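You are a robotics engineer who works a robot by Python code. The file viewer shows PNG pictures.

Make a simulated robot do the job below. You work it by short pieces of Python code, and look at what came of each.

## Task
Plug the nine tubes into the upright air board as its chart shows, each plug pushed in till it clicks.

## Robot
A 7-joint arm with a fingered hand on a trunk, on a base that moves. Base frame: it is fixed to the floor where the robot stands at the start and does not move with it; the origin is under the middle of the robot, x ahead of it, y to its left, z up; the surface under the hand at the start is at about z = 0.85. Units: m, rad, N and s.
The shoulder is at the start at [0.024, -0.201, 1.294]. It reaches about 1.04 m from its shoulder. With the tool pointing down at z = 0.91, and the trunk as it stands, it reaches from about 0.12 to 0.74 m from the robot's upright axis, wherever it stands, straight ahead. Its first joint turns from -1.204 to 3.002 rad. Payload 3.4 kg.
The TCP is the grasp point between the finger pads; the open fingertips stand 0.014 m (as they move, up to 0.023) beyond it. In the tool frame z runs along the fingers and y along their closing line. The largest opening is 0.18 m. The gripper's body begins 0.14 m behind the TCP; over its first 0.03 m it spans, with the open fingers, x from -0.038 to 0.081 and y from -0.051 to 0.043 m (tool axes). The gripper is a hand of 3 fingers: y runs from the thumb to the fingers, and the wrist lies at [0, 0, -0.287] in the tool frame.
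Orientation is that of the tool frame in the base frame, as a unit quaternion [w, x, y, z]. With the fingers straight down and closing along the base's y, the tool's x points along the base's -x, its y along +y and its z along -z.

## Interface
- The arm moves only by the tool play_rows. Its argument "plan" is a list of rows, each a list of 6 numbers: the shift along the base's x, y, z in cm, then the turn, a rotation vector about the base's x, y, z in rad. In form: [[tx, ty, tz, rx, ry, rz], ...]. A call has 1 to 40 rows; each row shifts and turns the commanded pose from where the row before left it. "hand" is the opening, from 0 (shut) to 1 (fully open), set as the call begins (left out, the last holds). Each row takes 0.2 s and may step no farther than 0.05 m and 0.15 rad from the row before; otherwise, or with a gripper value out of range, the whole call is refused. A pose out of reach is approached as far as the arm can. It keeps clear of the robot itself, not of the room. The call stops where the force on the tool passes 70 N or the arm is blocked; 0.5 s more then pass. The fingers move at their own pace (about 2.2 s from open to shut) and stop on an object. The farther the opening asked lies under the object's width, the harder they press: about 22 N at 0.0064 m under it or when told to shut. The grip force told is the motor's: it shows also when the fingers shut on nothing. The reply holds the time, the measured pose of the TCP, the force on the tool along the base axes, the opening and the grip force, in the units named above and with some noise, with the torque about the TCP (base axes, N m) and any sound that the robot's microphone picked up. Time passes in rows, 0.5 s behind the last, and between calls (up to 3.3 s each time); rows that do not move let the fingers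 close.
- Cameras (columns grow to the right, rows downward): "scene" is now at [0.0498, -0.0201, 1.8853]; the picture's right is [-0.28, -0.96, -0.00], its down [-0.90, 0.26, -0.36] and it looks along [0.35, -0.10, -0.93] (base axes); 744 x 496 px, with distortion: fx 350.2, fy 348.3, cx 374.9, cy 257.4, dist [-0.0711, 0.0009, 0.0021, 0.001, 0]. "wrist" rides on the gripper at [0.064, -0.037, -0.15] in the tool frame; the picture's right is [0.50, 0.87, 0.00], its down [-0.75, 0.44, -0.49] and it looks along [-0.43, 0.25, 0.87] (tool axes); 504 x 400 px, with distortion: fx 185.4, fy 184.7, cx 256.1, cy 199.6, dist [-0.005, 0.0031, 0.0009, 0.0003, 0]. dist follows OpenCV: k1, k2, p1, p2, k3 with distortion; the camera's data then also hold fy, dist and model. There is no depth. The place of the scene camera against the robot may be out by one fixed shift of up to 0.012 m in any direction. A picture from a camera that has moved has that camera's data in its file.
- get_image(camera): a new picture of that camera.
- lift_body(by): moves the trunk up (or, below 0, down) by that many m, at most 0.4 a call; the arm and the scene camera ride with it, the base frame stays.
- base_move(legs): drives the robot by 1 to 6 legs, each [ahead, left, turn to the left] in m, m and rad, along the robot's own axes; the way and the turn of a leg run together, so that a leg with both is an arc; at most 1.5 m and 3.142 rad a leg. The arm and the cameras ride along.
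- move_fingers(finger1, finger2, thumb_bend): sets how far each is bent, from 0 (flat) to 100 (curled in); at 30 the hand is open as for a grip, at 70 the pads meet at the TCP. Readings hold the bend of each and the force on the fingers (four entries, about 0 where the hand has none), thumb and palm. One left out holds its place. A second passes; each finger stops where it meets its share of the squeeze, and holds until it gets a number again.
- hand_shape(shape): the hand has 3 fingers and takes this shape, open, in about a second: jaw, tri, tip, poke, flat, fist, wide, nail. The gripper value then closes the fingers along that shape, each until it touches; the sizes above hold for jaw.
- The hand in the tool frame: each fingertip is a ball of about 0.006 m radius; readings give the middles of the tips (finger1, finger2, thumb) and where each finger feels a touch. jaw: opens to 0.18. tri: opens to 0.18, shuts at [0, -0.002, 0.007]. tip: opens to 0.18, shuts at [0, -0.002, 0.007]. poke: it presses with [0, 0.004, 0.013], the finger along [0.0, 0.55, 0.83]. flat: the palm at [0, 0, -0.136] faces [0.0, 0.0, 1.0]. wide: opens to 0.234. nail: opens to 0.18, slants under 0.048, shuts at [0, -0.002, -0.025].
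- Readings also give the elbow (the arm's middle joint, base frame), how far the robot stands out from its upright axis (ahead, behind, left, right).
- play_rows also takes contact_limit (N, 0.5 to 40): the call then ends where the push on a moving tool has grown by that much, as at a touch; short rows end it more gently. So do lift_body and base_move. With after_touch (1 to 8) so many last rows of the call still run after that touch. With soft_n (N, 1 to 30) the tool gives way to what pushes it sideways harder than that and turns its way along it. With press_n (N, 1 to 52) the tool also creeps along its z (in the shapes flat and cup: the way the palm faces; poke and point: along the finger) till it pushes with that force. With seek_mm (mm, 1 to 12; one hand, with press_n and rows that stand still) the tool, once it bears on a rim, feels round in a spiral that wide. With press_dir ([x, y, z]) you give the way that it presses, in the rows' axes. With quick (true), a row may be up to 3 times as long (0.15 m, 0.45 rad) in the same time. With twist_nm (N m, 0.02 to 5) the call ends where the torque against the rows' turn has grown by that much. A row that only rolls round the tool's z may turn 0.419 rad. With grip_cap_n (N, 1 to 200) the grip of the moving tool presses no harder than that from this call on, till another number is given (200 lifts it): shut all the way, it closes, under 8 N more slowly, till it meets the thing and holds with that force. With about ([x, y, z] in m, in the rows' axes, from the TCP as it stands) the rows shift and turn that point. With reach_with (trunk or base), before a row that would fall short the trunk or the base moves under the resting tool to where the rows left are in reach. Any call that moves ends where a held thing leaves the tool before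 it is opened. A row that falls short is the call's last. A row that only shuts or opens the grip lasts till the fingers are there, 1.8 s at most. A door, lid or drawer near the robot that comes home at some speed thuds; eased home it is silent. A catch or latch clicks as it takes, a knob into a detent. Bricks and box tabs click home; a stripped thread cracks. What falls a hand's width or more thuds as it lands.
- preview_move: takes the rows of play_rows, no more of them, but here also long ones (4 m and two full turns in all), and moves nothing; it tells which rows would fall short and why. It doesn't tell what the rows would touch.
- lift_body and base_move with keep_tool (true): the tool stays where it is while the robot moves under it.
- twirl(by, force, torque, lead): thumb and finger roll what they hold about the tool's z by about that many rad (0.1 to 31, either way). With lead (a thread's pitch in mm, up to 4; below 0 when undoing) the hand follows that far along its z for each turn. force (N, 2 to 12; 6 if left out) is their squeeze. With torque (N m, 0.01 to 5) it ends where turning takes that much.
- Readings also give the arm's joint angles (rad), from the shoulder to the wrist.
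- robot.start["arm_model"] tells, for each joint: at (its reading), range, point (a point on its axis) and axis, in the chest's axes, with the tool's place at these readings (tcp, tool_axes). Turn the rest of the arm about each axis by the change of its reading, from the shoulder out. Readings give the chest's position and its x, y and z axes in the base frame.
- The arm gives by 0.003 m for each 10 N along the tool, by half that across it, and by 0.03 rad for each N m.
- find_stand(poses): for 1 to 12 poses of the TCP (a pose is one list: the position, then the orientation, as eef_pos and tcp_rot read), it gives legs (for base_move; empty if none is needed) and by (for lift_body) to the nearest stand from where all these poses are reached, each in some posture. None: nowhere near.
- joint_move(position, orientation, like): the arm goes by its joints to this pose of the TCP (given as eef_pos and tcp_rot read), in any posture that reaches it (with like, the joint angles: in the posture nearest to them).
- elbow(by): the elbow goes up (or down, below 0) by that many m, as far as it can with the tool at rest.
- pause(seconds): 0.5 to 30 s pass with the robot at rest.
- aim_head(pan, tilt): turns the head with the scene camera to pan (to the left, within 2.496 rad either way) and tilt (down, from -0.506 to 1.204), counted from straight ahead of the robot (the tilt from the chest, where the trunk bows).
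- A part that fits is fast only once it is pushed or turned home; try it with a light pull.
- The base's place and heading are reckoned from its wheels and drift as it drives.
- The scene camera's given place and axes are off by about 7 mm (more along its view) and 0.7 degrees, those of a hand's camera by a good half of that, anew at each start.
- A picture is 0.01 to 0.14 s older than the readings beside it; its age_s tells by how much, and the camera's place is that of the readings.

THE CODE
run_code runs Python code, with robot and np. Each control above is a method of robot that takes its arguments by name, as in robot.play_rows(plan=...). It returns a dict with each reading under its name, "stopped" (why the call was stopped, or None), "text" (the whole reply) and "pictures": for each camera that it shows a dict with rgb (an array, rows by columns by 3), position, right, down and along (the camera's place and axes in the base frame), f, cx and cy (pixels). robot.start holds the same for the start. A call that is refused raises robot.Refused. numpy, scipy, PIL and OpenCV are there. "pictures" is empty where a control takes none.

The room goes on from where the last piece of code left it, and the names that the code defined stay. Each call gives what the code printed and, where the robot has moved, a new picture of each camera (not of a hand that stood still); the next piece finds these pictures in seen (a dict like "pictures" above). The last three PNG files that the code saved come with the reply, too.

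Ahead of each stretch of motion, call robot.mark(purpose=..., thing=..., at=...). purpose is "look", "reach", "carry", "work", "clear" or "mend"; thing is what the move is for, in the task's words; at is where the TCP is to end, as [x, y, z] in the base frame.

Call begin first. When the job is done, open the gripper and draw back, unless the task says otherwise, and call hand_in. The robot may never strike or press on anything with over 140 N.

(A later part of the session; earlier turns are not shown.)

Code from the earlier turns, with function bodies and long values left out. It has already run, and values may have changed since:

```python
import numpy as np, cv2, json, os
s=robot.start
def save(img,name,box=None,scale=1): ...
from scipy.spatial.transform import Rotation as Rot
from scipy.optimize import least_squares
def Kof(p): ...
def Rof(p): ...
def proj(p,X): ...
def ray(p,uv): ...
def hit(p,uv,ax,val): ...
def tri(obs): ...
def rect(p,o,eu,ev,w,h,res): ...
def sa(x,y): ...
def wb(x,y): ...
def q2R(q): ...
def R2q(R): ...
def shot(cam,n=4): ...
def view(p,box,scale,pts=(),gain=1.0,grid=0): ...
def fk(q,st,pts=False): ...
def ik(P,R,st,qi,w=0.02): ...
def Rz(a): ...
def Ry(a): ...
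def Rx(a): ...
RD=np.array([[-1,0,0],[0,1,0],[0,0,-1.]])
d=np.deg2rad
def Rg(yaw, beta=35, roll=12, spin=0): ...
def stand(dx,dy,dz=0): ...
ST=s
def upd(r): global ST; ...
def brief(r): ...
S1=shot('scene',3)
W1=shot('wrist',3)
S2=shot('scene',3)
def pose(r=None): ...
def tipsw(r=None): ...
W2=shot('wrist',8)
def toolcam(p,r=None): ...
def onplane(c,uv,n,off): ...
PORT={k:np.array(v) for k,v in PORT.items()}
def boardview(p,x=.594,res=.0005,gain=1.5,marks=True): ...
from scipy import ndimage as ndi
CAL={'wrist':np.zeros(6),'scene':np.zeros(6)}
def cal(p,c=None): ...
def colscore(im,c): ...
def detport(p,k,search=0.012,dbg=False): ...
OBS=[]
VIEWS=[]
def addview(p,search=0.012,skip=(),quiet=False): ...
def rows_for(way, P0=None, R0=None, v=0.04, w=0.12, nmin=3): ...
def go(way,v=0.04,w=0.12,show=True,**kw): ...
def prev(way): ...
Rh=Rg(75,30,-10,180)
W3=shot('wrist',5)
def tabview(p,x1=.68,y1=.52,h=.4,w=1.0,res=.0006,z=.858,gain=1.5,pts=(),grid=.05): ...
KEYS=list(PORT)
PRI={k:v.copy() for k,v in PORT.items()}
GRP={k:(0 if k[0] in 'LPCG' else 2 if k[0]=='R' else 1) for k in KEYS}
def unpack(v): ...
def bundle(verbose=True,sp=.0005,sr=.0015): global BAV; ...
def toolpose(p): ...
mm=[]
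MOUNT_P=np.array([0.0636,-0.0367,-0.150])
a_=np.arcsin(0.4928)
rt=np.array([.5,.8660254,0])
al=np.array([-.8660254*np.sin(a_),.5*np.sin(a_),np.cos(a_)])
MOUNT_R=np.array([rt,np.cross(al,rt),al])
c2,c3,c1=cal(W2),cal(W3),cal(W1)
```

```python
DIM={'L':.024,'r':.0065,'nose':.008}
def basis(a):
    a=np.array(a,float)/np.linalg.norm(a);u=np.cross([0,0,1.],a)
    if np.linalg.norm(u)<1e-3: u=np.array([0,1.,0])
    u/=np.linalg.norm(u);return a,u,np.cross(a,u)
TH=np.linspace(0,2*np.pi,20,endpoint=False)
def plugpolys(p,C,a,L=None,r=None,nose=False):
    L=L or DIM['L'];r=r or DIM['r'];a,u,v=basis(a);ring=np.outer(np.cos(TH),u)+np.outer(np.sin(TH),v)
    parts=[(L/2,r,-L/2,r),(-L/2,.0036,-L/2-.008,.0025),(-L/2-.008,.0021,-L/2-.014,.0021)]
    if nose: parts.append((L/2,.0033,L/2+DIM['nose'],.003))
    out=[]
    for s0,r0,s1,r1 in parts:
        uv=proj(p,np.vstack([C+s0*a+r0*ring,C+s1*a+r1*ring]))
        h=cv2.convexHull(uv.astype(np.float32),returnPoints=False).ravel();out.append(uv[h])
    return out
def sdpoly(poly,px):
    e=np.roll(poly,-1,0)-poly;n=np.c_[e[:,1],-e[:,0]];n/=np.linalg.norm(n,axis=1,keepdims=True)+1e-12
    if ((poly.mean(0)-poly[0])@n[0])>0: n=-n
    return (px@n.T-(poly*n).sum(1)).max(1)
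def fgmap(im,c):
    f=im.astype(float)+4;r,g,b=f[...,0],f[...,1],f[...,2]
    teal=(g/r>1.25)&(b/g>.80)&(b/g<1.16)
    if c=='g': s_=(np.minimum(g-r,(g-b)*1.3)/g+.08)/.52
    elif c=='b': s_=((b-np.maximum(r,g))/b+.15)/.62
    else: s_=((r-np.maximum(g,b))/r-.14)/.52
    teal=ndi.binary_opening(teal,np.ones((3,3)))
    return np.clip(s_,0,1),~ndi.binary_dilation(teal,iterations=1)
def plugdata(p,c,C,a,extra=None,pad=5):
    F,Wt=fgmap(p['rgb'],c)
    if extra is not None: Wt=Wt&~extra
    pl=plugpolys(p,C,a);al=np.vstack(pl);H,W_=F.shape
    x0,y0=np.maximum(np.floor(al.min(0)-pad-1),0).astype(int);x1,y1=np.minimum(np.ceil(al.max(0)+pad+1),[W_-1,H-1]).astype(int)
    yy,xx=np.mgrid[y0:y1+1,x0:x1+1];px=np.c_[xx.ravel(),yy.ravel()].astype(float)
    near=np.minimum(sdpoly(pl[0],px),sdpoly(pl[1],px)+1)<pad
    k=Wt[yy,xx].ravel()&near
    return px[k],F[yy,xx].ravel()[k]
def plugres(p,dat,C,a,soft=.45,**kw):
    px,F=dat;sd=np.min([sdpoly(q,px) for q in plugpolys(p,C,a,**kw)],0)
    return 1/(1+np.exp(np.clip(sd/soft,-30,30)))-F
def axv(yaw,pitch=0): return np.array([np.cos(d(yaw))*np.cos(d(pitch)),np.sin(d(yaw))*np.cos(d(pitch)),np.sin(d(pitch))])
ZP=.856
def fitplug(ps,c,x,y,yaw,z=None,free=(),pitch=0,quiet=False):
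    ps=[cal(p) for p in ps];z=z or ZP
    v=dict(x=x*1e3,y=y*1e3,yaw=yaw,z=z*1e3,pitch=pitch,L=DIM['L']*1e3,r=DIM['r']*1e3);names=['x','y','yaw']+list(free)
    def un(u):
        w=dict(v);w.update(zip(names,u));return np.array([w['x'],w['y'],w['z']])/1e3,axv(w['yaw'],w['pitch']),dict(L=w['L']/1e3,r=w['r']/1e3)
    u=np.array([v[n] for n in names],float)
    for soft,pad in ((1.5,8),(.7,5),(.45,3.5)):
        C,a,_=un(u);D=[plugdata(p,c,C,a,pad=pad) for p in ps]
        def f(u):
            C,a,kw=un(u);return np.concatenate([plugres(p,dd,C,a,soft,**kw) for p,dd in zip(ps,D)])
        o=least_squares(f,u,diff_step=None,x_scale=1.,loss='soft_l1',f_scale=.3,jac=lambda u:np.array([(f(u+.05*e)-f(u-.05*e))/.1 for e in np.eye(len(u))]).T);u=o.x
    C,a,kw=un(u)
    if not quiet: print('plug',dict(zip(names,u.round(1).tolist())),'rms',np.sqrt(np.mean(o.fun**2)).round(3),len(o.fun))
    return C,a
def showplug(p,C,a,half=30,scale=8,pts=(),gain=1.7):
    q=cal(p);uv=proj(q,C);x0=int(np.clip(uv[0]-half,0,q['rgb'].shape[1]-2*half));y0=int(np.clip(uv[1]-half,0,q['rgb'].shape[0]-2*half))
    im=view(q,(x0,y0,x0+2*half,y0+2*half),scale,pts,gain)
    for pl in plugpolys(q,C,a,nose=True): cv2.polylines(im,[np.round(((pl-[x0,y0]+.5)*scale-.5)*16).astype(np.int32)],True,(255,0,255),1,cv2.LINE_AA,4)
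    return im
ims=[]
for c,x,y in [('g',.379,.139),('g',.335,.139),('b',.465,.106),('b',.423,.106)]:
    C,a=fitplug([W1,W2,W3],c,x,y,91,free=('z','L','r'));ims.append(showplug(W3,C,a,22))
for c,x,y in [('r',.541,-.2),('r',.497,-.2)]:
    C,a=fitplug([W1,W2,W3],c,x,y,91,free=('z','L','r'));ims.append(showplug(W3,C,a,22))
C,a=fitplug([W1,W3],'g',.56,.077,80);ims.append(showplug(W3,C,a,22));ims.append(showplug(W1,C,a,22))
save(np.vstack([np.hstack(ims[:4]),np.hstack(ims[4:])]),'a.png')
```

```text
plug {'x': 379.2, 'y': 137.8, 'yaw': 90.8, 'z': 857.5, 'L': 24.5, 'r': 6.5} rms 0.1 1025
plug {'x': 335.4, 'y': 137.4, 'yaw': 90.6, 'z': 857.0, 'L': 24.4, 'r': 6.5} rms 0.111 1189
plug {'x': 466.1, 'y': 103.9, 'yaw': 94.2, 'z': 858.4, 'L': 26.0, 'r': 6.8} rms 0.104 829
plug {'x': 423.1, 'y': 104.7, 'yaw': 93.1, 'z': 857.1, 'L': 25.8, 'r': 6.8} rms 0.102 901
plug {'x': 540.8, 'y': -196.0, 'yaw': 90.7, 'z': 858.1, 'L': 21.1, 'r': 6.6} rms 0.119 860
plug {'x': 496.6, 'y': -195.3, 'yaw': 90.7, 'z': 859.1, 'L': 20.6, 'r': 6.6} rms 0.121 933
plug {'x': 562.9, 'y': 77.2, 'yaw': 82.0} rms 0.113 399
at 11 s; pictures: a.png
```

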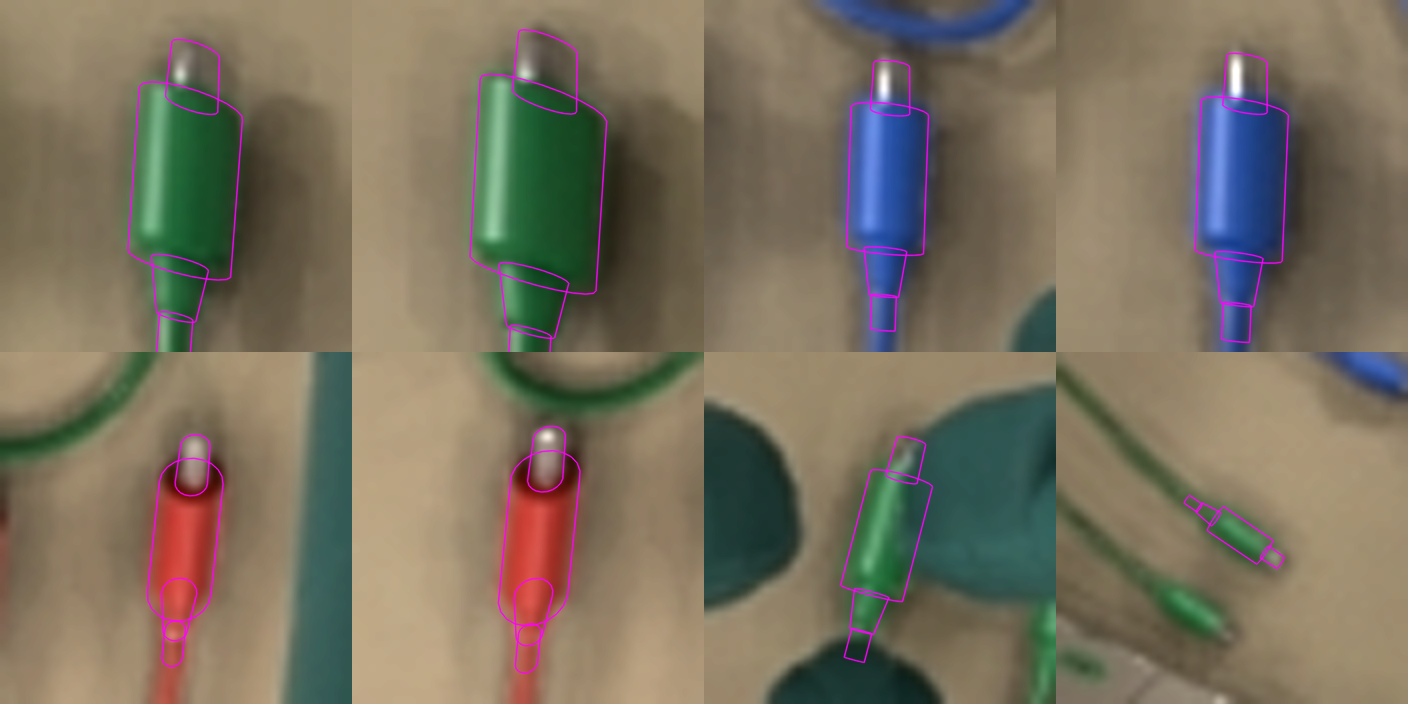

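```python
ZP=.857
AZ=np.array([[.866,.5,0],[-.866,.5,0],[0,-1.,0]]);EZ=np.array([0,0,1.])
def handpts(rs):
    # spheres (x,y,z,radius) in the tool frame
    out=[]
    for u,r in zip(AZ,rs):
        J=[(r,.007,.0065),(r+.018,-.021,.008),(.053+.5*r,-.070,.011),(.038,-.14,.014)]
        for A,B in zip(J[:-1],J[1:]):
            for t in np.linspace(0,1,7):
                a=np.array(A)*(1-t)+np.array(B)*t;out.append([*(u*a[0]+EZ*a[1]),a[2]])
    for z in (-.15,-.17,-.19): 
        for u in AZ: out.append([*(u*.03+EZ*z),.024])
    out.append([.066,-.038,-.16,.02])
    for z in (-.21,-.25,-.287,-.32): out.append([0,0,z,.055])
    return np.array(out)
BOX={'board':([.637,-.42,.85],[.7,.45,1.53]),'valves':([.589,-.091,.956],[.64,.136,1.075]),'sol':([.595,-.087,1.075],[.64,.085,1.105]),'reg':([.589,-.008,1.128],[.64,.089,1.2]),
 'L':([.589,.196,1.091],[.64,.37,1.146]),'P':([.589,.196,.962],[.64,.37,1.017]),'C':([.589,-.33,1.091],[.64,-.152,1.146]),'G':([.589,-.33,.962],[.64,-.152,1.017]),'wall':([-1,.575,0],[1,.7,2])}
def clearance(P,R,rs,extra=()):
    H=handpts(rs);X=P+H[:,:3]@R.T;best={}
    for k,(lo,hi) in BOX.items():
        dd=np.linalg.norm(np.maximum(np.maximum(np.array(lo)-X,X-np.array(hi)),0),axis=1)-H[:,3];best[k]=(round(dd.min()*1000,1),int(dd.argmin()))
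    return sorted(best.items(),key=lambda t:t[1][0])[:2]
F12=np.array([[.0062,.0030,.0065],[-.0058,.0035,.0068]]);DC=.0128
def design(beta,roll,h=.0005,back=.003,f12=None,spin=180):
    # hand pose in the plug frame (x axis of plug, z up, origin body centre); roll>0 leans the hand to the thumb's side
    f12=F12 if f12 is None else f12;sg=1 if spin==180 else -1
    def mk(v):
        R=Rx(-sg*d(roll))@Rz(v[0])@Ry(-d(beta))@Rz(d(spin))@RD;P=np.array(v[1:4])
        T=P+np.vstack([f12,[-.0003,-v[4],.0078]])@R.T;return P,R,T
    def f(v):
        P,R,T=mk(v);return np.r_[np.hypot(T[:,1],T[:,2])-DC,T[:,2].min()-h,T[2,0]+back]*1000
    o=least_squares(f,[0,-.006,-.01*sg,.009,.022],x_scale=.01);P,R,T=mk(o.x)
    return P,R,T,o.x
def graspat(C,yaw,G): return C+Rz(d(yaw))@G[0],Rz(d(yaw))@G[1]
CA=np.array([.562,.077,ZP])
for beta in (20,25,30):
  for roll in (0,6,12,18):
    G=design(beta,roll);P,R=graspat(CA,82,G);T=G[2]
    Pi,Ri=graspat(PORT['Gg']-[.012,0,0],0,G);Pj,Rj=graspat(PORT['3g']-[.012,0,0],0,G)
    print(beta,roll,'ang',np.rad2deg(np.arcsin(T[:,2]/DC)).round(0),'ax',(T[:,0]*1e3).round(1),'yawoff',round(np.rad2deg(G[3][0]),1),'rt',G[3][4].round(4),clearance(P,R,[.007,.007,.032])[0],clearance(Pi,Ri,[.007,.007,.022])[0],clearance(Pj,Rj,[.007,.007,.022])[0])
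```

```text
20 0 ang [22.  2.  6.] ax [ 3.7 -7.5 -3. ] yawoff 2.4 rt 0.0218 ('valves', (np.float64(-29.4), 73)) ('G', (np.float64(-5.6), 6)) ('valves', (np.float64(-11.0), 13))
20 6 ang [30. 10.  2.] ax [ 4.  -7.1 -3. ] yawoff 3.1 rt 0.0217 ('valves', (np.float64(-10.1), 15)) ('C', (np.float64(-6.6), 16)) ('valves', (np.float64(-11.0), 13))
20 12 ang [43. 22.  2.] ax [ 5.1 -6.  -3. ] yawoff 5.9 rt 0.0211 ('valves', (np.float64(-1.4), 13)) ('C', (np.float64(-8.7), 16)) ('sol', (np.float64(-11.0), 13))
20 18 ang [56. 34.  2.] ax [ 6.2 -4.8 -3. ] yawoff 8.9 rt 0.0203 ('valves', (np.float64(9.3), 37)) ('C', (np.float64(-11.0), 16)) ('sol', (np.float64(-11.0), 13))
25 0 ang [27.  2.  9.] ax [ 4.4 -6.3 -3. ] yawoff 4.8 rt 0.0216 ('valves', (np.float64(-31.5), 73)) ('G', (np.float64(-3.9), 6)) ('valves', (np.float64(-11.0), 13))
25 6 ang [33.  8.  2.] ax [ 4.3 -6.4 -3. ] yawoff 4.6 rt 0.0216 ('valves', (np.float64(-10.5), 73)) ('G', (np.float64(-3.8), 6)) ('valves', (np.float64(-11.0), 13))
25 12 ang [46. 20.  2.] ax [ 5.7 -4.9 -3. ] yawoff 8.1 rt 0.0211 ('valves', (np.float64(-0.4), 13)) ('G', (np.float64(-5.3), 6)) ('valves', (np.float64(-10.5), 12))
25 18 ang [59. 32.  2.] ax [ 7.1 -3.3 -3. ] yawoff 12.1 rt 0.0203 ('valves', (np.float64(5.2), 37)) ('C', (np.float64(-7.5), 15)) ('sol', (np.float64(-11.0), 13))
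30 0 ang [32.  2. 11.] ax [ 5.3 -4.7 -3. ] yawoff 8.0 rt 0.0214 ('valves', (np.float64(-36.5), 73)) ('G', (np.float64(-2.7), 6)) ('valves', (np.float64(-6.8), 13))
30 6 ang [35.  6.  2.] ax [ 4.6 -5.5 -3. ] yawoff 6.2 rt 0.0215 ('valves', (np.float64(-13.4), 73)) ('G', (np.float64(-1.6), 6)) ('valves', (np.float64(-5.3), 13))
30 12 ang [48. 18.  2.] ax [ 6.3 -3.6 -3. ] yawoff 10.6 rt 0.0211 ('valves', (np.float64(-1.2), 73)) ('G', (np.float64(-3.7), 5)) ('valves', (np.float64(-8.1), 12))
30 18 ang [61. 29.  2.] ax [ 8.2 -1.6 -3. ] yawoff 15.7 rt 0.0205 ('valves', (np.float64(-0.8), 38)) ('G', (np.float64(-6.2), 5)) ('valves', (np.float64(-10.5), 12))
at 11 s; pictures: none, as the robot has not moved
```

```python
S3=shot('scene',4)
P,R=pose();H=handpts([.014]*3);X=P+H[:,:3]@R.T
print(ST['stands out'],ST['robot x, y, heading'],'model max x',(X[:,0]+H[:,3]).max(),(X[:,0]+H[:,3]).argmax())
print((X[:,0]+H[:,3])[[6,13,20,63,66,69,72,73,74,75,76]])
# scene camera correction from the ports
ob=[]
for p in (S1,S2,S3):
    for k in PORT:
        o=detport(p,k,.02)
        if o is not None: ob.append((p,k,o[0]))
o=least_squares(lambda c:np.r_[np.concatenate([(proj(cal(p,c),PORT[k])-uv)/.4 for p,k,uv in ob]),c[:3]/.007,c[3:]/.012],np.zeros(6),loss='soft_l1',x_scale=.001)
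CAL['scene']=o.x;print(len(ob),o.x*1000,np.sqrt(np.mean(o.fun**2))*.4)
q=cal(S3);box=(330,190,480,300);im=view(q,box,9,[],1.2)
for x,h in list(zip(X,H))[63:]:
    uv=proj(q,x);rad=h[3]*350/((x-q['position'])@q['along'])
    cv2.circle(im,tuple(np.round((uv-box[:2]+.5)*9).astype(int).tolist()),int(rad*9),(255,255,0),1)
save(im,'a.png')
save(tabview(q,.68,.55,.42,1.1,.0008),'b.png')
```

```text
[0.693, 0.277, 0.264, 0.525] [-0.1543, 0.1208, 0.002] model max x 0.5374729446459299 13
[0.5304 0.5375 0.5055 0.5073 0.5014 0.4956 0.4601 0.5009 0.4892 0.4784 0.4687]
35 [ 3.1514  1.006  -4.4528  0.0013 -9.0935 18.2162] 0.18188571162929185
at 11 s; pictures: a.png, b.png
```

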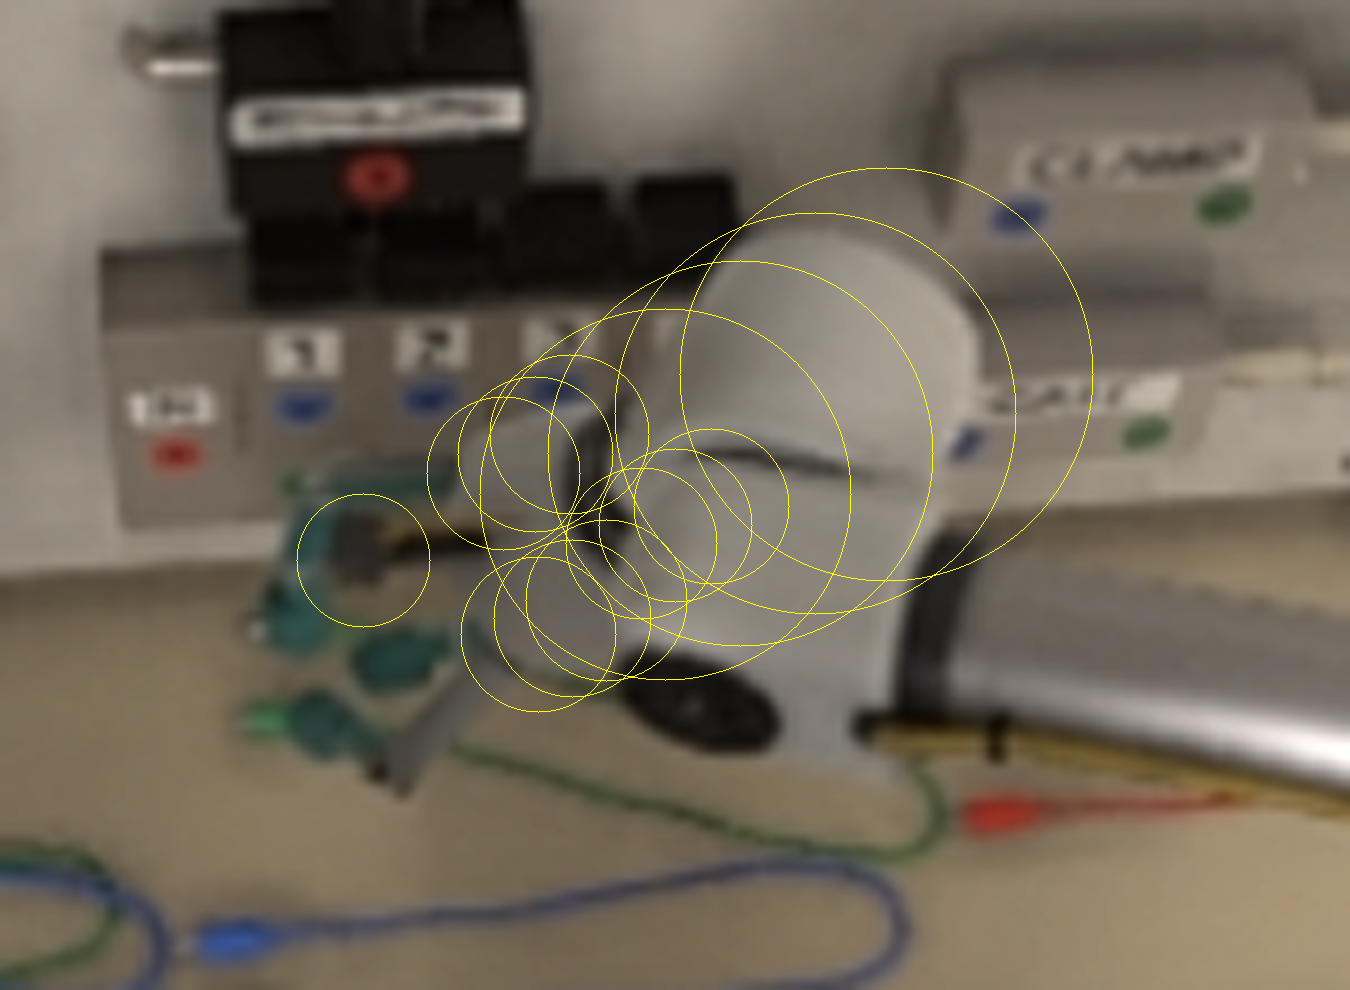

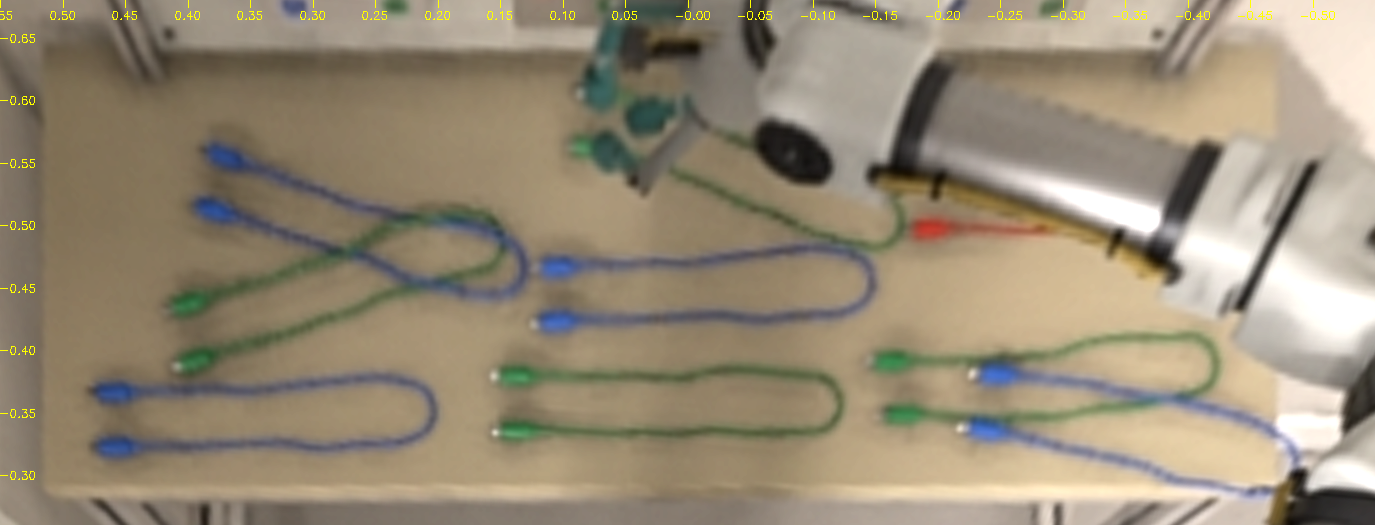

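```python
def handpts(rs):
    out=[]
    for u,r in zip(AZ,rs):
        J=[(r,.007,.0065),(r+.018,-.021,.008),(.053+.5*r,-.070,.012),(.038,-.14,.014)]
        for A,B in zip(J[:-1],J[1:]):
            for t in np.linspace(0,1,7):
                a=np.array(A)*(1-t)+np.array(B)*t;out.append([*(u*a[0]+EZ*a[1]),a[2]])
    for z in (-.15,-.17,-.19): 
        for u in AZ: out.append([*(u*.03+EZ*z),.024])
    out.append([.066,-.038,-.16,.02])
    for z,r in ((-.21,.04),(-.25,.045),(-.287,.07)): out.append([0,0,z,r])
    return np.array(out)
robot.mark(purpose='reach',thing='green tube plug',at=[.562,.07,.865])
r=upd(robot.move_fingers(finger1=70,finger2=70,thumb_bend=62));print(r['text'])
W4=shot('wrist',5)
save(view(W4,(190,140,330,260),8,[],1.6,10),'a.png')
```

```text
t: 11.9
eef_pos: [0.5072, 0.0586, 0.9798]
tcp_rot: [-0.09, 0.777, 0.569, 0.254]
ft_force: [-0.3, 0.6, -0.6]
mean force: [0.21, -0.25, -0.13]
moment: [-0.01, -0.04, 0.01]
finger_gap: 0.0134
grip_force: 0.1
shape: fingers
bend: [70.0, 70.0, 62.0]
finger forces: [0.0, 0.0, 0.1, 0.0, 0.0, 0.0]
fingertips: [[0.0059, 0.0024, 0.007], [-0.0057, 0.0045, 0.0073], [-0.0003, -0.0244, 0.0069]]
joint angles: [1.641, 0.754, -1.847, 1.843, 1.456, -0.792, 1.438]
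elbow: [0.1719, -0.3243, 1.3062]
trunk travel left (down, up): [-0.405, 0.137]
robot x, y, heading: [-0.1543, 0.1208, 0.002]
stands out: [0.69, 0.277, 0.264, 0.525]
chest position: [-0.146, 0.1146, 1.2982]
chest axes: [[0.9999, 0.0015, -0.0166], [-0.0014, 1.0, 0.0041], [0.0166, -0.0041, 0.9999]]
head pan, tilt: [-0.099, 0.979]
at 12 s; pictures: scene, wrist, a.png
```

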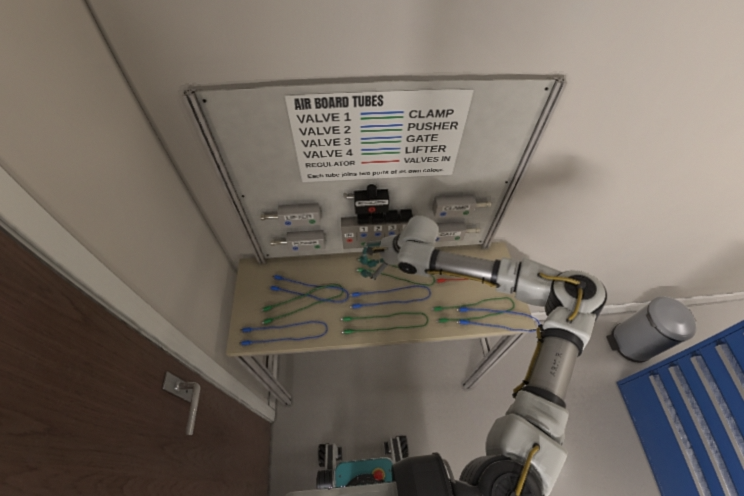

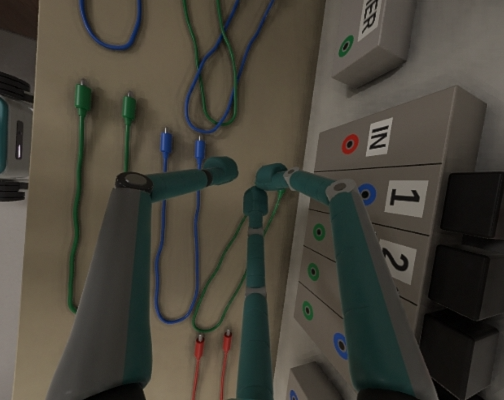

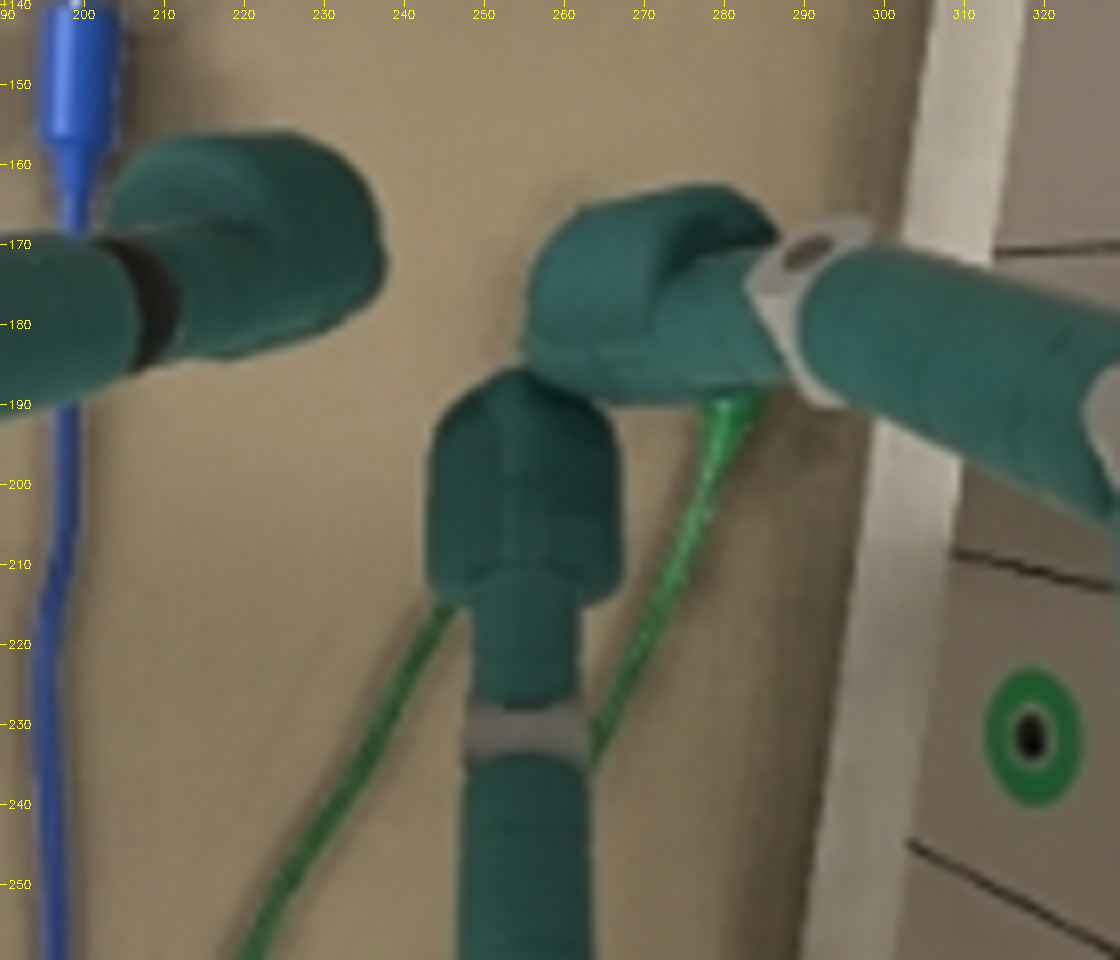

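```python
DC=.0125;F12=np.array(ST['fingertips'][:2])
def design(beta,roll,h=0.,back=.0065,f12=None,spin=180):
    f12=F12 if f12 is None else f12;sg=1 if spin==180 else -1
    def mk(v):
        R=Rx(-sg*d(roll))@Rz(v[0])@Ry(-d(beta))@Rz(d(spin))@RD;P=np.array(v[1:4])
        T=P+np.vstack([f12,[-.0003,-v[4],.007]])@R.T;return P,R,T
    def f(v):
        P,R,T=mk(v);return np.r_[np.hypot(T[:,1],T[:,2])-DC,T[:,2].min()-h,T[2,0]+back]*1000
    o=least_squares(f,[0,-.006,-.01*sg,.009,.022],x_scale=.01);P,R,T=mk(o.x)
    return P,R,T,o.x
def cl(*a): 
    c=clearance(*a)[0];return '%s %.1f #%d'%(c[0],*c[1])
for beta in (24,28,32,36):
  for roll in (5,12,15):
    G=design(beta,roll);P,R=graspat(CA,82,G);T=G[2]
    Pi,Ri=graspat(PORT['Gg']-[.012,0,0],0,G);Pj,Rj=graspat(PORT['3g']-[.012,0,0],0,G)
    print(beta,roll,'ang',np.rad2deg(np.arcsin(T[:,2]/DC)).round(0),'ax',(T[:,0]*1e3).round(1),'yawoff',round(np.rad2deg(G[3][0]),1),'rt',G[3][4].round(4),cl(P,R,[.007,.007,.025]),'|',cl(P+[0,0,.012],R,[.007,.007,.025]),'|',cl(Pi,Ri,[.007,.007,.022]),'|',cl(Pj,Rj,[.007,.007,.022]))
```

```text
24 5 ang [23. -0.  1.] ax [ -4.3 -15.   -6.5] yawoff -8.2 rt 0.0213 valves -11.2 #15 | valves -12.0 #13 | C 4.5 #72 | valves -0.1 #13
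24 12 ang [36. 13.  0.] ax [ -3.1 -13.7  -6.5] yawoff -5.4 rt 0.0208 valves -2.9 #13 | valves -2.9 #13 | C 4.0 #72 | valves -2.5 #13
24 15 ang [42. 19.  0.] ax [ -2.4 -13.   -6.5] yawoff -3.9 rt 0.0204 valves 2.7 #13 | valves 2.7 #13 | C 3.5 #15 | valves -3.6 #13
28 5 ang [27.  0.  3.] ax [ -4.  -14.2  -6.5] yawoff -7.1 rt 0.0211 valves -9.3 #15 | valves -12.0 #13 | G 8.1 #6 | valves 5.2 #13
28 12 ang [38. 11.  0.] ax [ -2.9 -13.1  -6.5] yawoff -4.6 rt 0.0207 valves -1.2 #13 | valves -1.2 #13 | G 6.6 #6 | valves 3.1 #13
28 15 ang [44. 17.  0.] ax [ -2.1 -12.3  -6.5] yawoff -2.8 rt 0.0203 valves 4.2 #13 | valves 4.2 #13 | G 5.7 #6 | valves 1.7 #13
32 5 ang [30.  0.  4.] ax [ -3.6 -13.4  -6.5] yawoff -5.6 rt 0.0208 valves -9.2 #13 | valves -11.6 #13 | G 8.7 #0 | valves 8.9 #0
32 12 ang [40. 10.  0.] ax [ -2.8 -12.6  -6.5] yawoff -3.8 rt 0.0206 valves 0.2 #13 | valves 0.2 #13 | G 7.8 #0 | valves 8.0 #0
32 15 ang [46. 16. -0.] ax [ -1.9 -11.6  -6.5] yawoff -1.6 rt 0.0202 valves 5.4 #13 | valves 5.4 #13 | G 6.9 #0 | valves 6.8 #12
36 5 ang [34. -0.  6.] ax [ -3.1 -12.4  -6.5] yawoff -3.9 rt 0.0206 valves -8.9 #13 | valves -10.4 #13 | G 8.1 #0 | valves 8.3 #0
36 12 ang [42.  8.  0.] ax [ -2.6 -11.9  -6.5] yawoff -2.8 rt 0.0204 valves 1.3 #13 | valves 1.3 #13 | G 7.7 #0 | valves 7.9 #0
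36 15 ang [48. 14.  0.] ax [ -1.6 -10.8  -6.5] yawoff -0.2 rt 0.0201 valves 6.2 #13 | valves 6.2 #13 | G 6.6 #0 | valves 6.8 #0
at 12 s; pictures: none, as the robot has not moved
```

```python
F12=np.array([[.006,.003,.007],[-.006,.004,.007]])
def design(beta,roll,h=0.,back=.008,f12=None,spin=180):
    f12=F12 if f12 is None else f12;sg=1 if spin==180 else -1
    def mk(v):
        R=Rx(-sg*d(roll))@Rz(v[0])@Ry(-d(beta))@Rz(d(spin))@RD;P=np.array(v[1:4])
        T=P+np.vstack([f12,[-.0002,-v[4],.007]])@R.T;return P,R,T
    def f(v):
        P,R,T=mk(v);return np.r_[np.hypot(T[:,1],T[:,2])-DC,T[:,2].min()-h,T[1,0]+back]*1000
    o=least_squares(f,[0,-.006,-.01*sg,.009,.022],x_scale=.01);P,R,T=mk(o.x)
    return P,R,T,o.x
G=design(34,14);P,R=graspat(CA,82,G);T=G[2]
print(np.rad2deg(np.arcsin(T[:,2]/DC)).round(0),(T[:,0]*1e3).round(1),np.rad2deg(G[3][0]),G[3][4],cl(P,R,[.007,.007,.025]),P)
robot.mark(purpose='reach',thing='green tube plug',at=P.tolist())
r=go([(P+[-.018,-.005,.045],R),(P+[-.003,0,.018],R)],v=.025)
W5=shot('wrist',5);addview(W5,.008);bundle()
C,a=fitplug([W5],'g',*CA[:2],82)
print(toolpose(W5)[0],ST['stands out'][0]+ST['robot x, y, heading'][0])
save(showplug(W5,C,a,50,8),'a.png')
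```

```text
[45. 13.  0.] [ 1.8 -8.  -5.2] 4.721778671540994 0.02031347248313921 valves 3.1 #13 [0.5669 0.069  0.8677]
{'t': 13.9, 'stopped': None, 'eef_pos': [0.5657, 0.0703, 0.8859], 'ft_force': [0.3, -0.6, 0.0], 'moment': [0.02, 0.0, -0.03], 'finger_gap': 0.0134, 'grip_force': 0.0, 'bend': [70.0, 70.0, 62.0], 'finger forces': [0.1, 0.0, 0.0, 0.0, 0.0, 0.0], 'fingertips': [[0.0059, 0.0024, 0.007], [-0.0057, 0.0045, 0.0073], [-0.0003, -0.0244, 0.0069]], 'joint angles': [1.433, 0.593, -1.756, 1.428, 1.74, -0.707, 0.693]}
  >> joints allow a turn about the tool's z of: [2.967, -3.665]
  err mm [1.8 1.3 0.2] deg [ 0.19 -0.21 -0.01]
  Ir [ 1.  -1.5] 9.4 0.03;
cal [  1.6715   2.4119   0.2631 -15.3845   3.1002  -4.1016] sd [1.1183 1.2192 2.7145 2.9336 3.374  5.7393 1.5963 7.0171 0.7052 0.9991] plane [ 0.5899  0.0012 -0.0001 -0.    ]
rms px 0.04817453548876669 view corr max [0.2648 0.3142 0.2335 0.5408 0.5895 0.6375]
{'Lb': [0.5903, 0.291, 1.1058], 'Lg': [0.5902, 0.2193, 1.1057], 'Pb': [0.5903, 0.2911, 0.9762], 'Pg': [0.5902, 0.2193, 0.9762], 'Cb': [0.5897, -0.1765, 1.1058], 'Cg': [0.5896, -0.2482, 1.1058], 'Gb': [0.5897, -0.1767, 0.9763], 'Gg': [0.5896, -0.2482, 0.9763], 'Rr': [0.59, 0.0407, 1.144], 'Ir': [0.5899, 0.1128, 1.0001], '1b': [0.5899, 0.0659, 1.024], '1g': [0.5899, 0.0658, 0.9764], '2b': [0.5898, 0.0211, 1.024], '2g': [0.5898, 0.0211, 0.9764], '3b': [0.5898, -0.0238, 1.0241], '3g': [0.5898, -0.0237, 0.9764], '4b': [0.5897, -0.0686, 1.0241], '4g': [0.5897, -0.0685, 0.9764]}
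plug {'x': 562.5, 'y': 79.3, 'yaw': 81.0} rms 0.118 583
[0.5656 0.072  0.8858] 0.5918
at 14 s; pictures: scene, wrist, a.png
```

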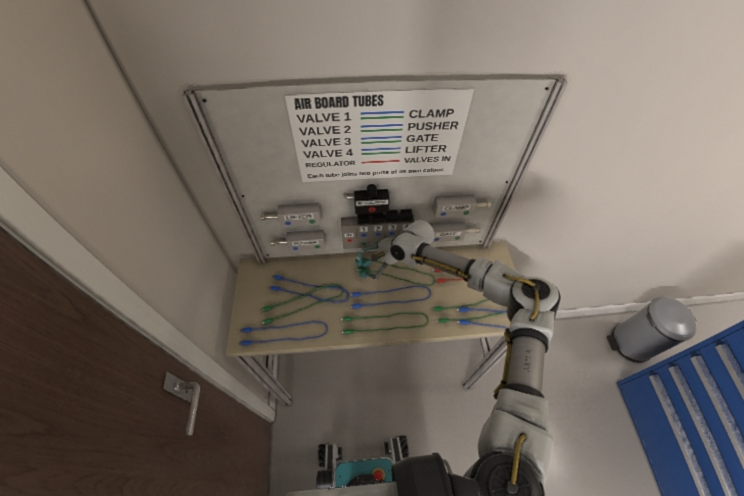

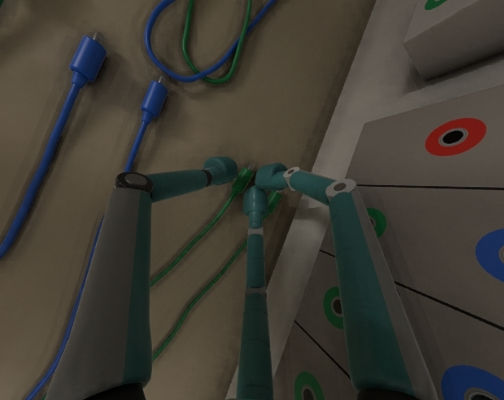

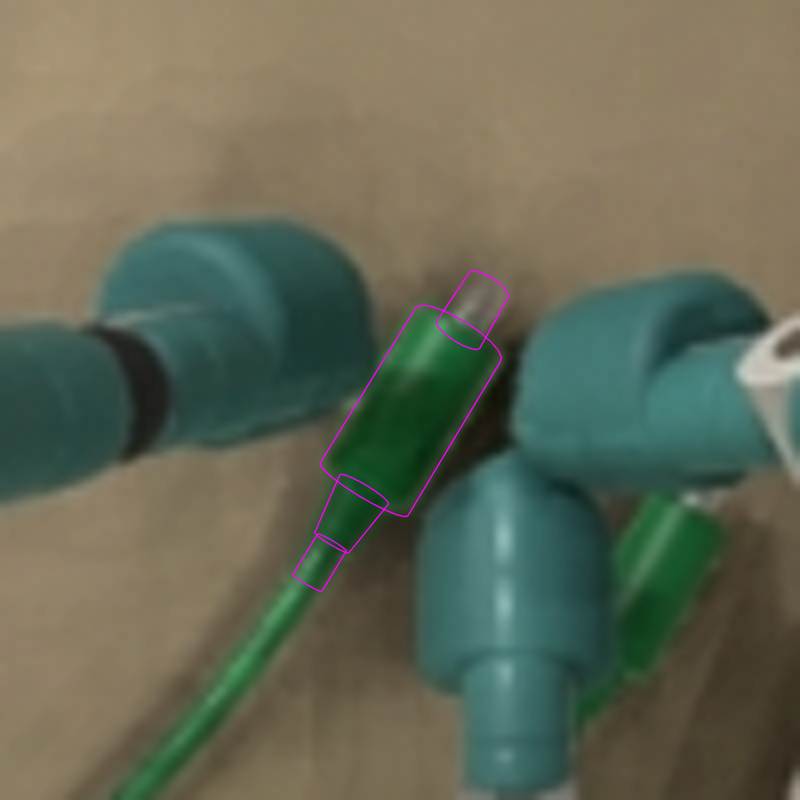

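```python
def rel(dP,dR=None,n=None,step=.004,**kw):
    dP=np.array(dP,float);dR=np.zeros(3) if dR is None else np.array(dR)
    n=n or max(1,int(np.ceil(max(np.linalg.norm(dP)/step,np.linalg.norm(dR)/.06))))
    return [np.r_[dP*100/n,dR/n].round(5).tolist()]*n
def play(rows,show=True,**kw):
    r=upd(robot.play_rows(plan=rows,**kw))
    if show: brief(r)
    return r
Pt,Rt=graspat(C,81,G);Pt=Pt+Rz(d(81))@[0,-.0008,0]
Pc,Rc=toolpose(W5);dP=Pt-Pc;dR=Rot.from_matrix(Rt@Rc.T).as_rotvec();print(dP,dR,Pt)
rows=rel([dP[0],dP[1],-.005],dR,n=1)+rel([0,0,dP[2]+.005-.004],step=.004)
r=play(rows,contact_limit=2.5)
print(tipsw())
W6=shot('wrist',4);C6,a6=fitplug([W6],'g',*C[:2],81);print(toolpose(W6)[0])
save(showplug(W6,C6,a6,50,8),'a.png')
```

```text
[ 0.0025 -0.001  -0.0181] [-0.002   0.0016 -0.0158] [0.5681 0.071  0.8677]
{'t': 15.8, 'stopped': "stopped in row 6: the force on the tool changed by as much as was asked; the commanded pose now lies on the row's line, as far along as the tool got", 'eef_pos': [0.5694, 0.0698, 0.871], 'ft_force': [1.4, 0.4, 1.8], 'moment': [0.06, 0.0, -0.01], 'finger_gap': 0.0134, 'grip_force': 0.6, 'bend': [70.0, 70.0, 62.0], 'finger forces': [0.0, 0.0, 0.0, 0.1, 1.4, 0.1], 'fingertips': [[0.0059, 0.0024, 0.007], [-0.0057, 0.0045, 0.0073], [0.0001, -0.0243, 0.0084]], 'joint angles': [1.403, 0.581, -1.751, 1.398, 1.726, -0.691, 0.695]}
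  >> touch: [-, -, [-0.0039, -0.0266, 0.0149]]
  >> joints allow a turn about the tool's z of: [2.967, -3.665]
  >> stopped in row 6: the force on the tool changed by as much as was asked; the commanded pose now lies on the row's line, as far along as the tool got
[[0.573  0.0783 0.869 ]
 [0.5759 0.0685 0.8631]
 [0.5479 0.076  0.8584]]
plug {'x': 562.5, 'y': 77.7, 'yaw': 81.7} rms 0.163 601
[0.5687 0.0692 0.8696]
at 16 s; pictures: scene, wrist, a.png
```

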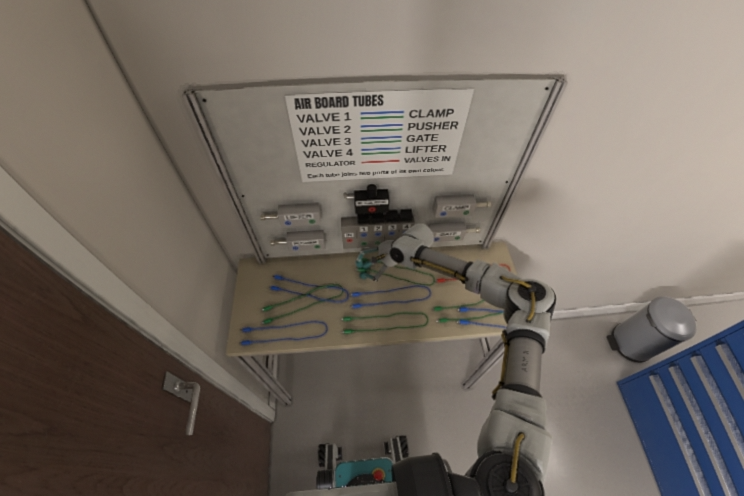

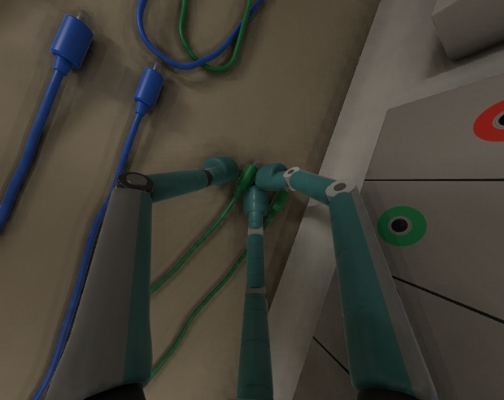

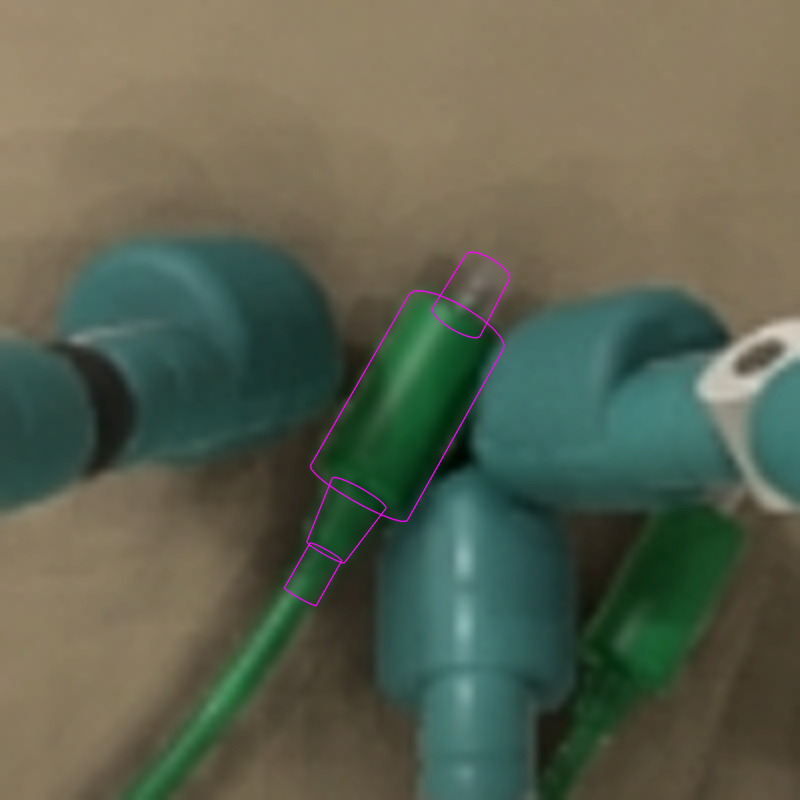

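```python
r=play(rel([0,0,-.0012],n=1))
r=upd(robot.move_fingers(thumb_bend=75));print(r['text'])
W7=shot('wrist',4);C7,a7=fitplug([W7],'g',*C6[:2],81);print(toolpose(W7)[0],tipsw())
save(showplug(W7,C7,a7,50,8,tipsw()),'a.png')
```

```text
{'t': 16.6, 'stopped': None, 'eef_pos': [0.5688, 0.0691, 0.8692], 'ft_force': [-0.7, 0.0, 2.0], 'moment': [0.0, 0.06, 0.04], 'finger_gap': 0.0133, 'grip_force': 0.8, 'bend': [70.0, 70.0, 62.0], 'finger forces': [0.1, 0.1, 0.1, 0.1, 1.7, 0.0], 'fingertips': [[0.0059, 0.0024, 0.007], [-0.0057, 0.0045, 0.0073], [0.0005, -0.024, 0.0074]], 'joint angles': [1.401, 0.583, -1.751, 1.398, 1.726, -0.689, 0.693]}
  >> touch: [-, -, [-0.0038, -0.0261, 0.0143]]
  >> joints allow a turn about the tool's z of: [2.967, -3.665]
t: 17.8
eef_pos: [0.5701, 0.068, 0.8698]
tcp_rot: [-0.105, 0.674, 0.672, 0.287]
ft_force: [1.2, -0.3, 2.5]
mean force: [0.15, 0.02, 1.74]
moment: [0.04, -0.02, -0.03]
finger_gap: 0.0043
grip_force: 7.9
shape: fingers
bend: [70.0, 70.0, 66.0]
finger forces: [4.2, 4.8, 0.0, 0.1, 6.3, 0.0]
fingertips: [[0.0058, 0.002, 0.0082], [-0.0057, 0.0031, 0.0085], [-0.0006, -0.0165, 0.0086]]
touch: [[0.0067, -0.0013, 0.0154], [-0.0061, -0.0017, 0.0091], [-0.0005, -0.013, 0.0101]]
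joint angles: [1.403, 0.585, -1.751, 1.398, 1.724, -0.688, 0.693]
elbow: [0.2005, -0.2631, 1.2319]
trunk travel left (down, up): [-0.404, 0.138]
robot x, y, heading: [-0.1543, 0.1207, 0.002]
stands out: [0.747, 0.277, 0.264, 0.47]
chest position: [-0.1452, 0.1165, 1.2971]
chest axes: [[0.9999, 0.0014, -0.0169], [-0.0014, 1.0, 0.0039], [0.0169, -0.0038, 0.9999]]
head pan, tilt: [-0.099, 0.979]
plug {'x': 565.1, 'y': 78.0, 'yaw': 80.7} rms 0.127 379
[0.5694 0.0679 0.8694] [[0.5737 0.0771 0.8667]
 [0.5756 0.0674 0.8606]
 [0.5563 0.0733 0.8585]]
at 18 s; pictures: scene, wrist, a.png
```

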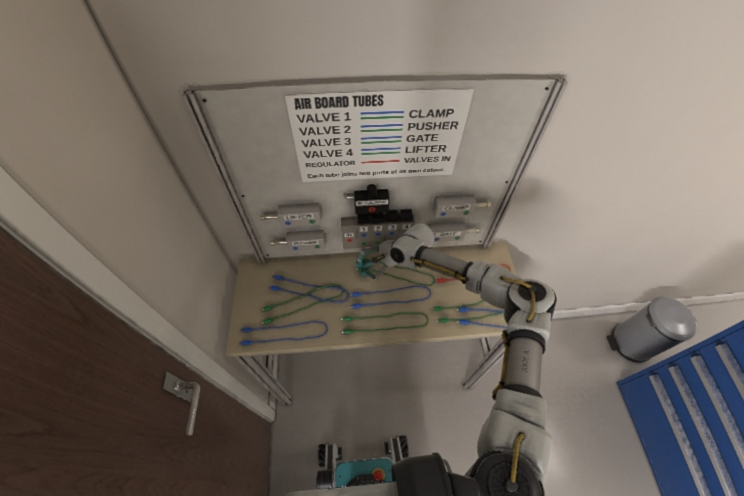

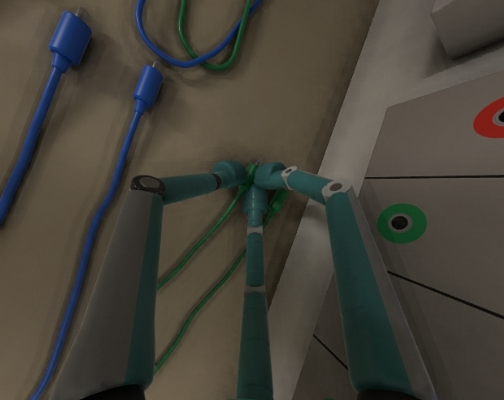

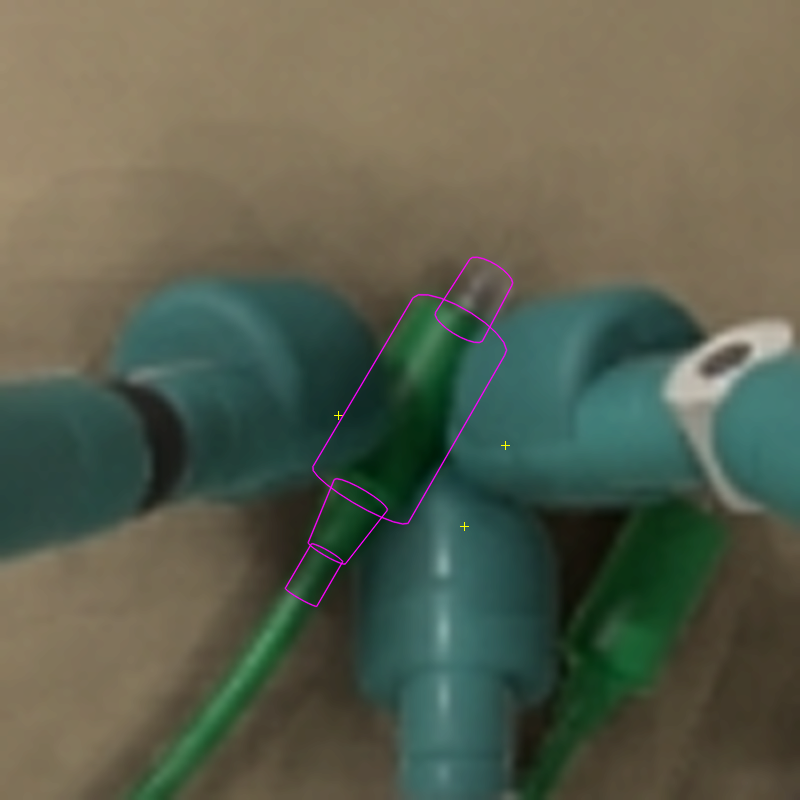

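```python
robot.mark(purpose='carry',thing='green tube plug',at=[.56,.065,.89])
r=play([[0]*6]*2,hand=0.0)
r=play(rel([-.008,-.002,.02],n=4))
W8=shot('wrist',4);P8,R8=toolpose(W8);P7,R7=toolpose(W7)
Cp=P8+R8@R7.T@(C7-P7);ap=R8@R7.T@a7
save(np.hstack([showplug(W7,C7,a7,40,8),showplug(W8,Cp,ap,40,8,tipsw())]),'a.png')
```

```text
{'t': 19.0, 'stopped': None, 'eef_pos': [0.567, 0.0683, 0.8717], 'ft_force': [0.1, -0.3, 5.1], 'moment': [0.04, 0.0, -0.01], 'finger_gap': 0.0054, 'grip_force': 0.1, 'bend': [71.0, 71.0, 67.0], 'finger forces': [9.1, 0.0, 0.1, 0.0, 0.0, 0.0], 'fingertips': [[0.0054, -0.0032, 0.0056], [0.001, 0.0054, 0.006], [0.0002, -0.0117, 0.0057]], 'joint angles': [1.403, 0.585, -1.749, 1.401, 1.724, -0.688, 0.695]}
  >> mean force: [0.39, -0.65, 4.14]
  >> touch: [[0.0031, -0.0017, 0.0096], -, -]
  >> joints allow a turn about the tool's z of: [2.967, -3.665]
{'t': 20.4, 'stopped': None, 'eef_pos': [0.5596, 0.0675, 0.8898], 'ft_force': [-0.6, -0.2, 0.8], 'moment': [0.0, -0.01, 0.01], 'finger_gap': 0.0001, 'grip_force': 22.4, 'bend': [70.0, 71.0, 71.0], 'finger forces': [0.1, 0.0, 0.0, 0.0, 0.0, 0.0], 'fingertips': [[0.0044, 0.0011, 0.0087], [-0.0015, 0.0026, 0.0066], [-0.0003, -0.0042, 0.0058]], 'joint angles': [1.433, 0.62, -1.754, 1.475, 1.696, -0.7, 0.75]}
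  >> joints allow a turn about the tool's z of: [2.793, -3.665]
at 20 s; pictures: scene, wrist, a.png
```

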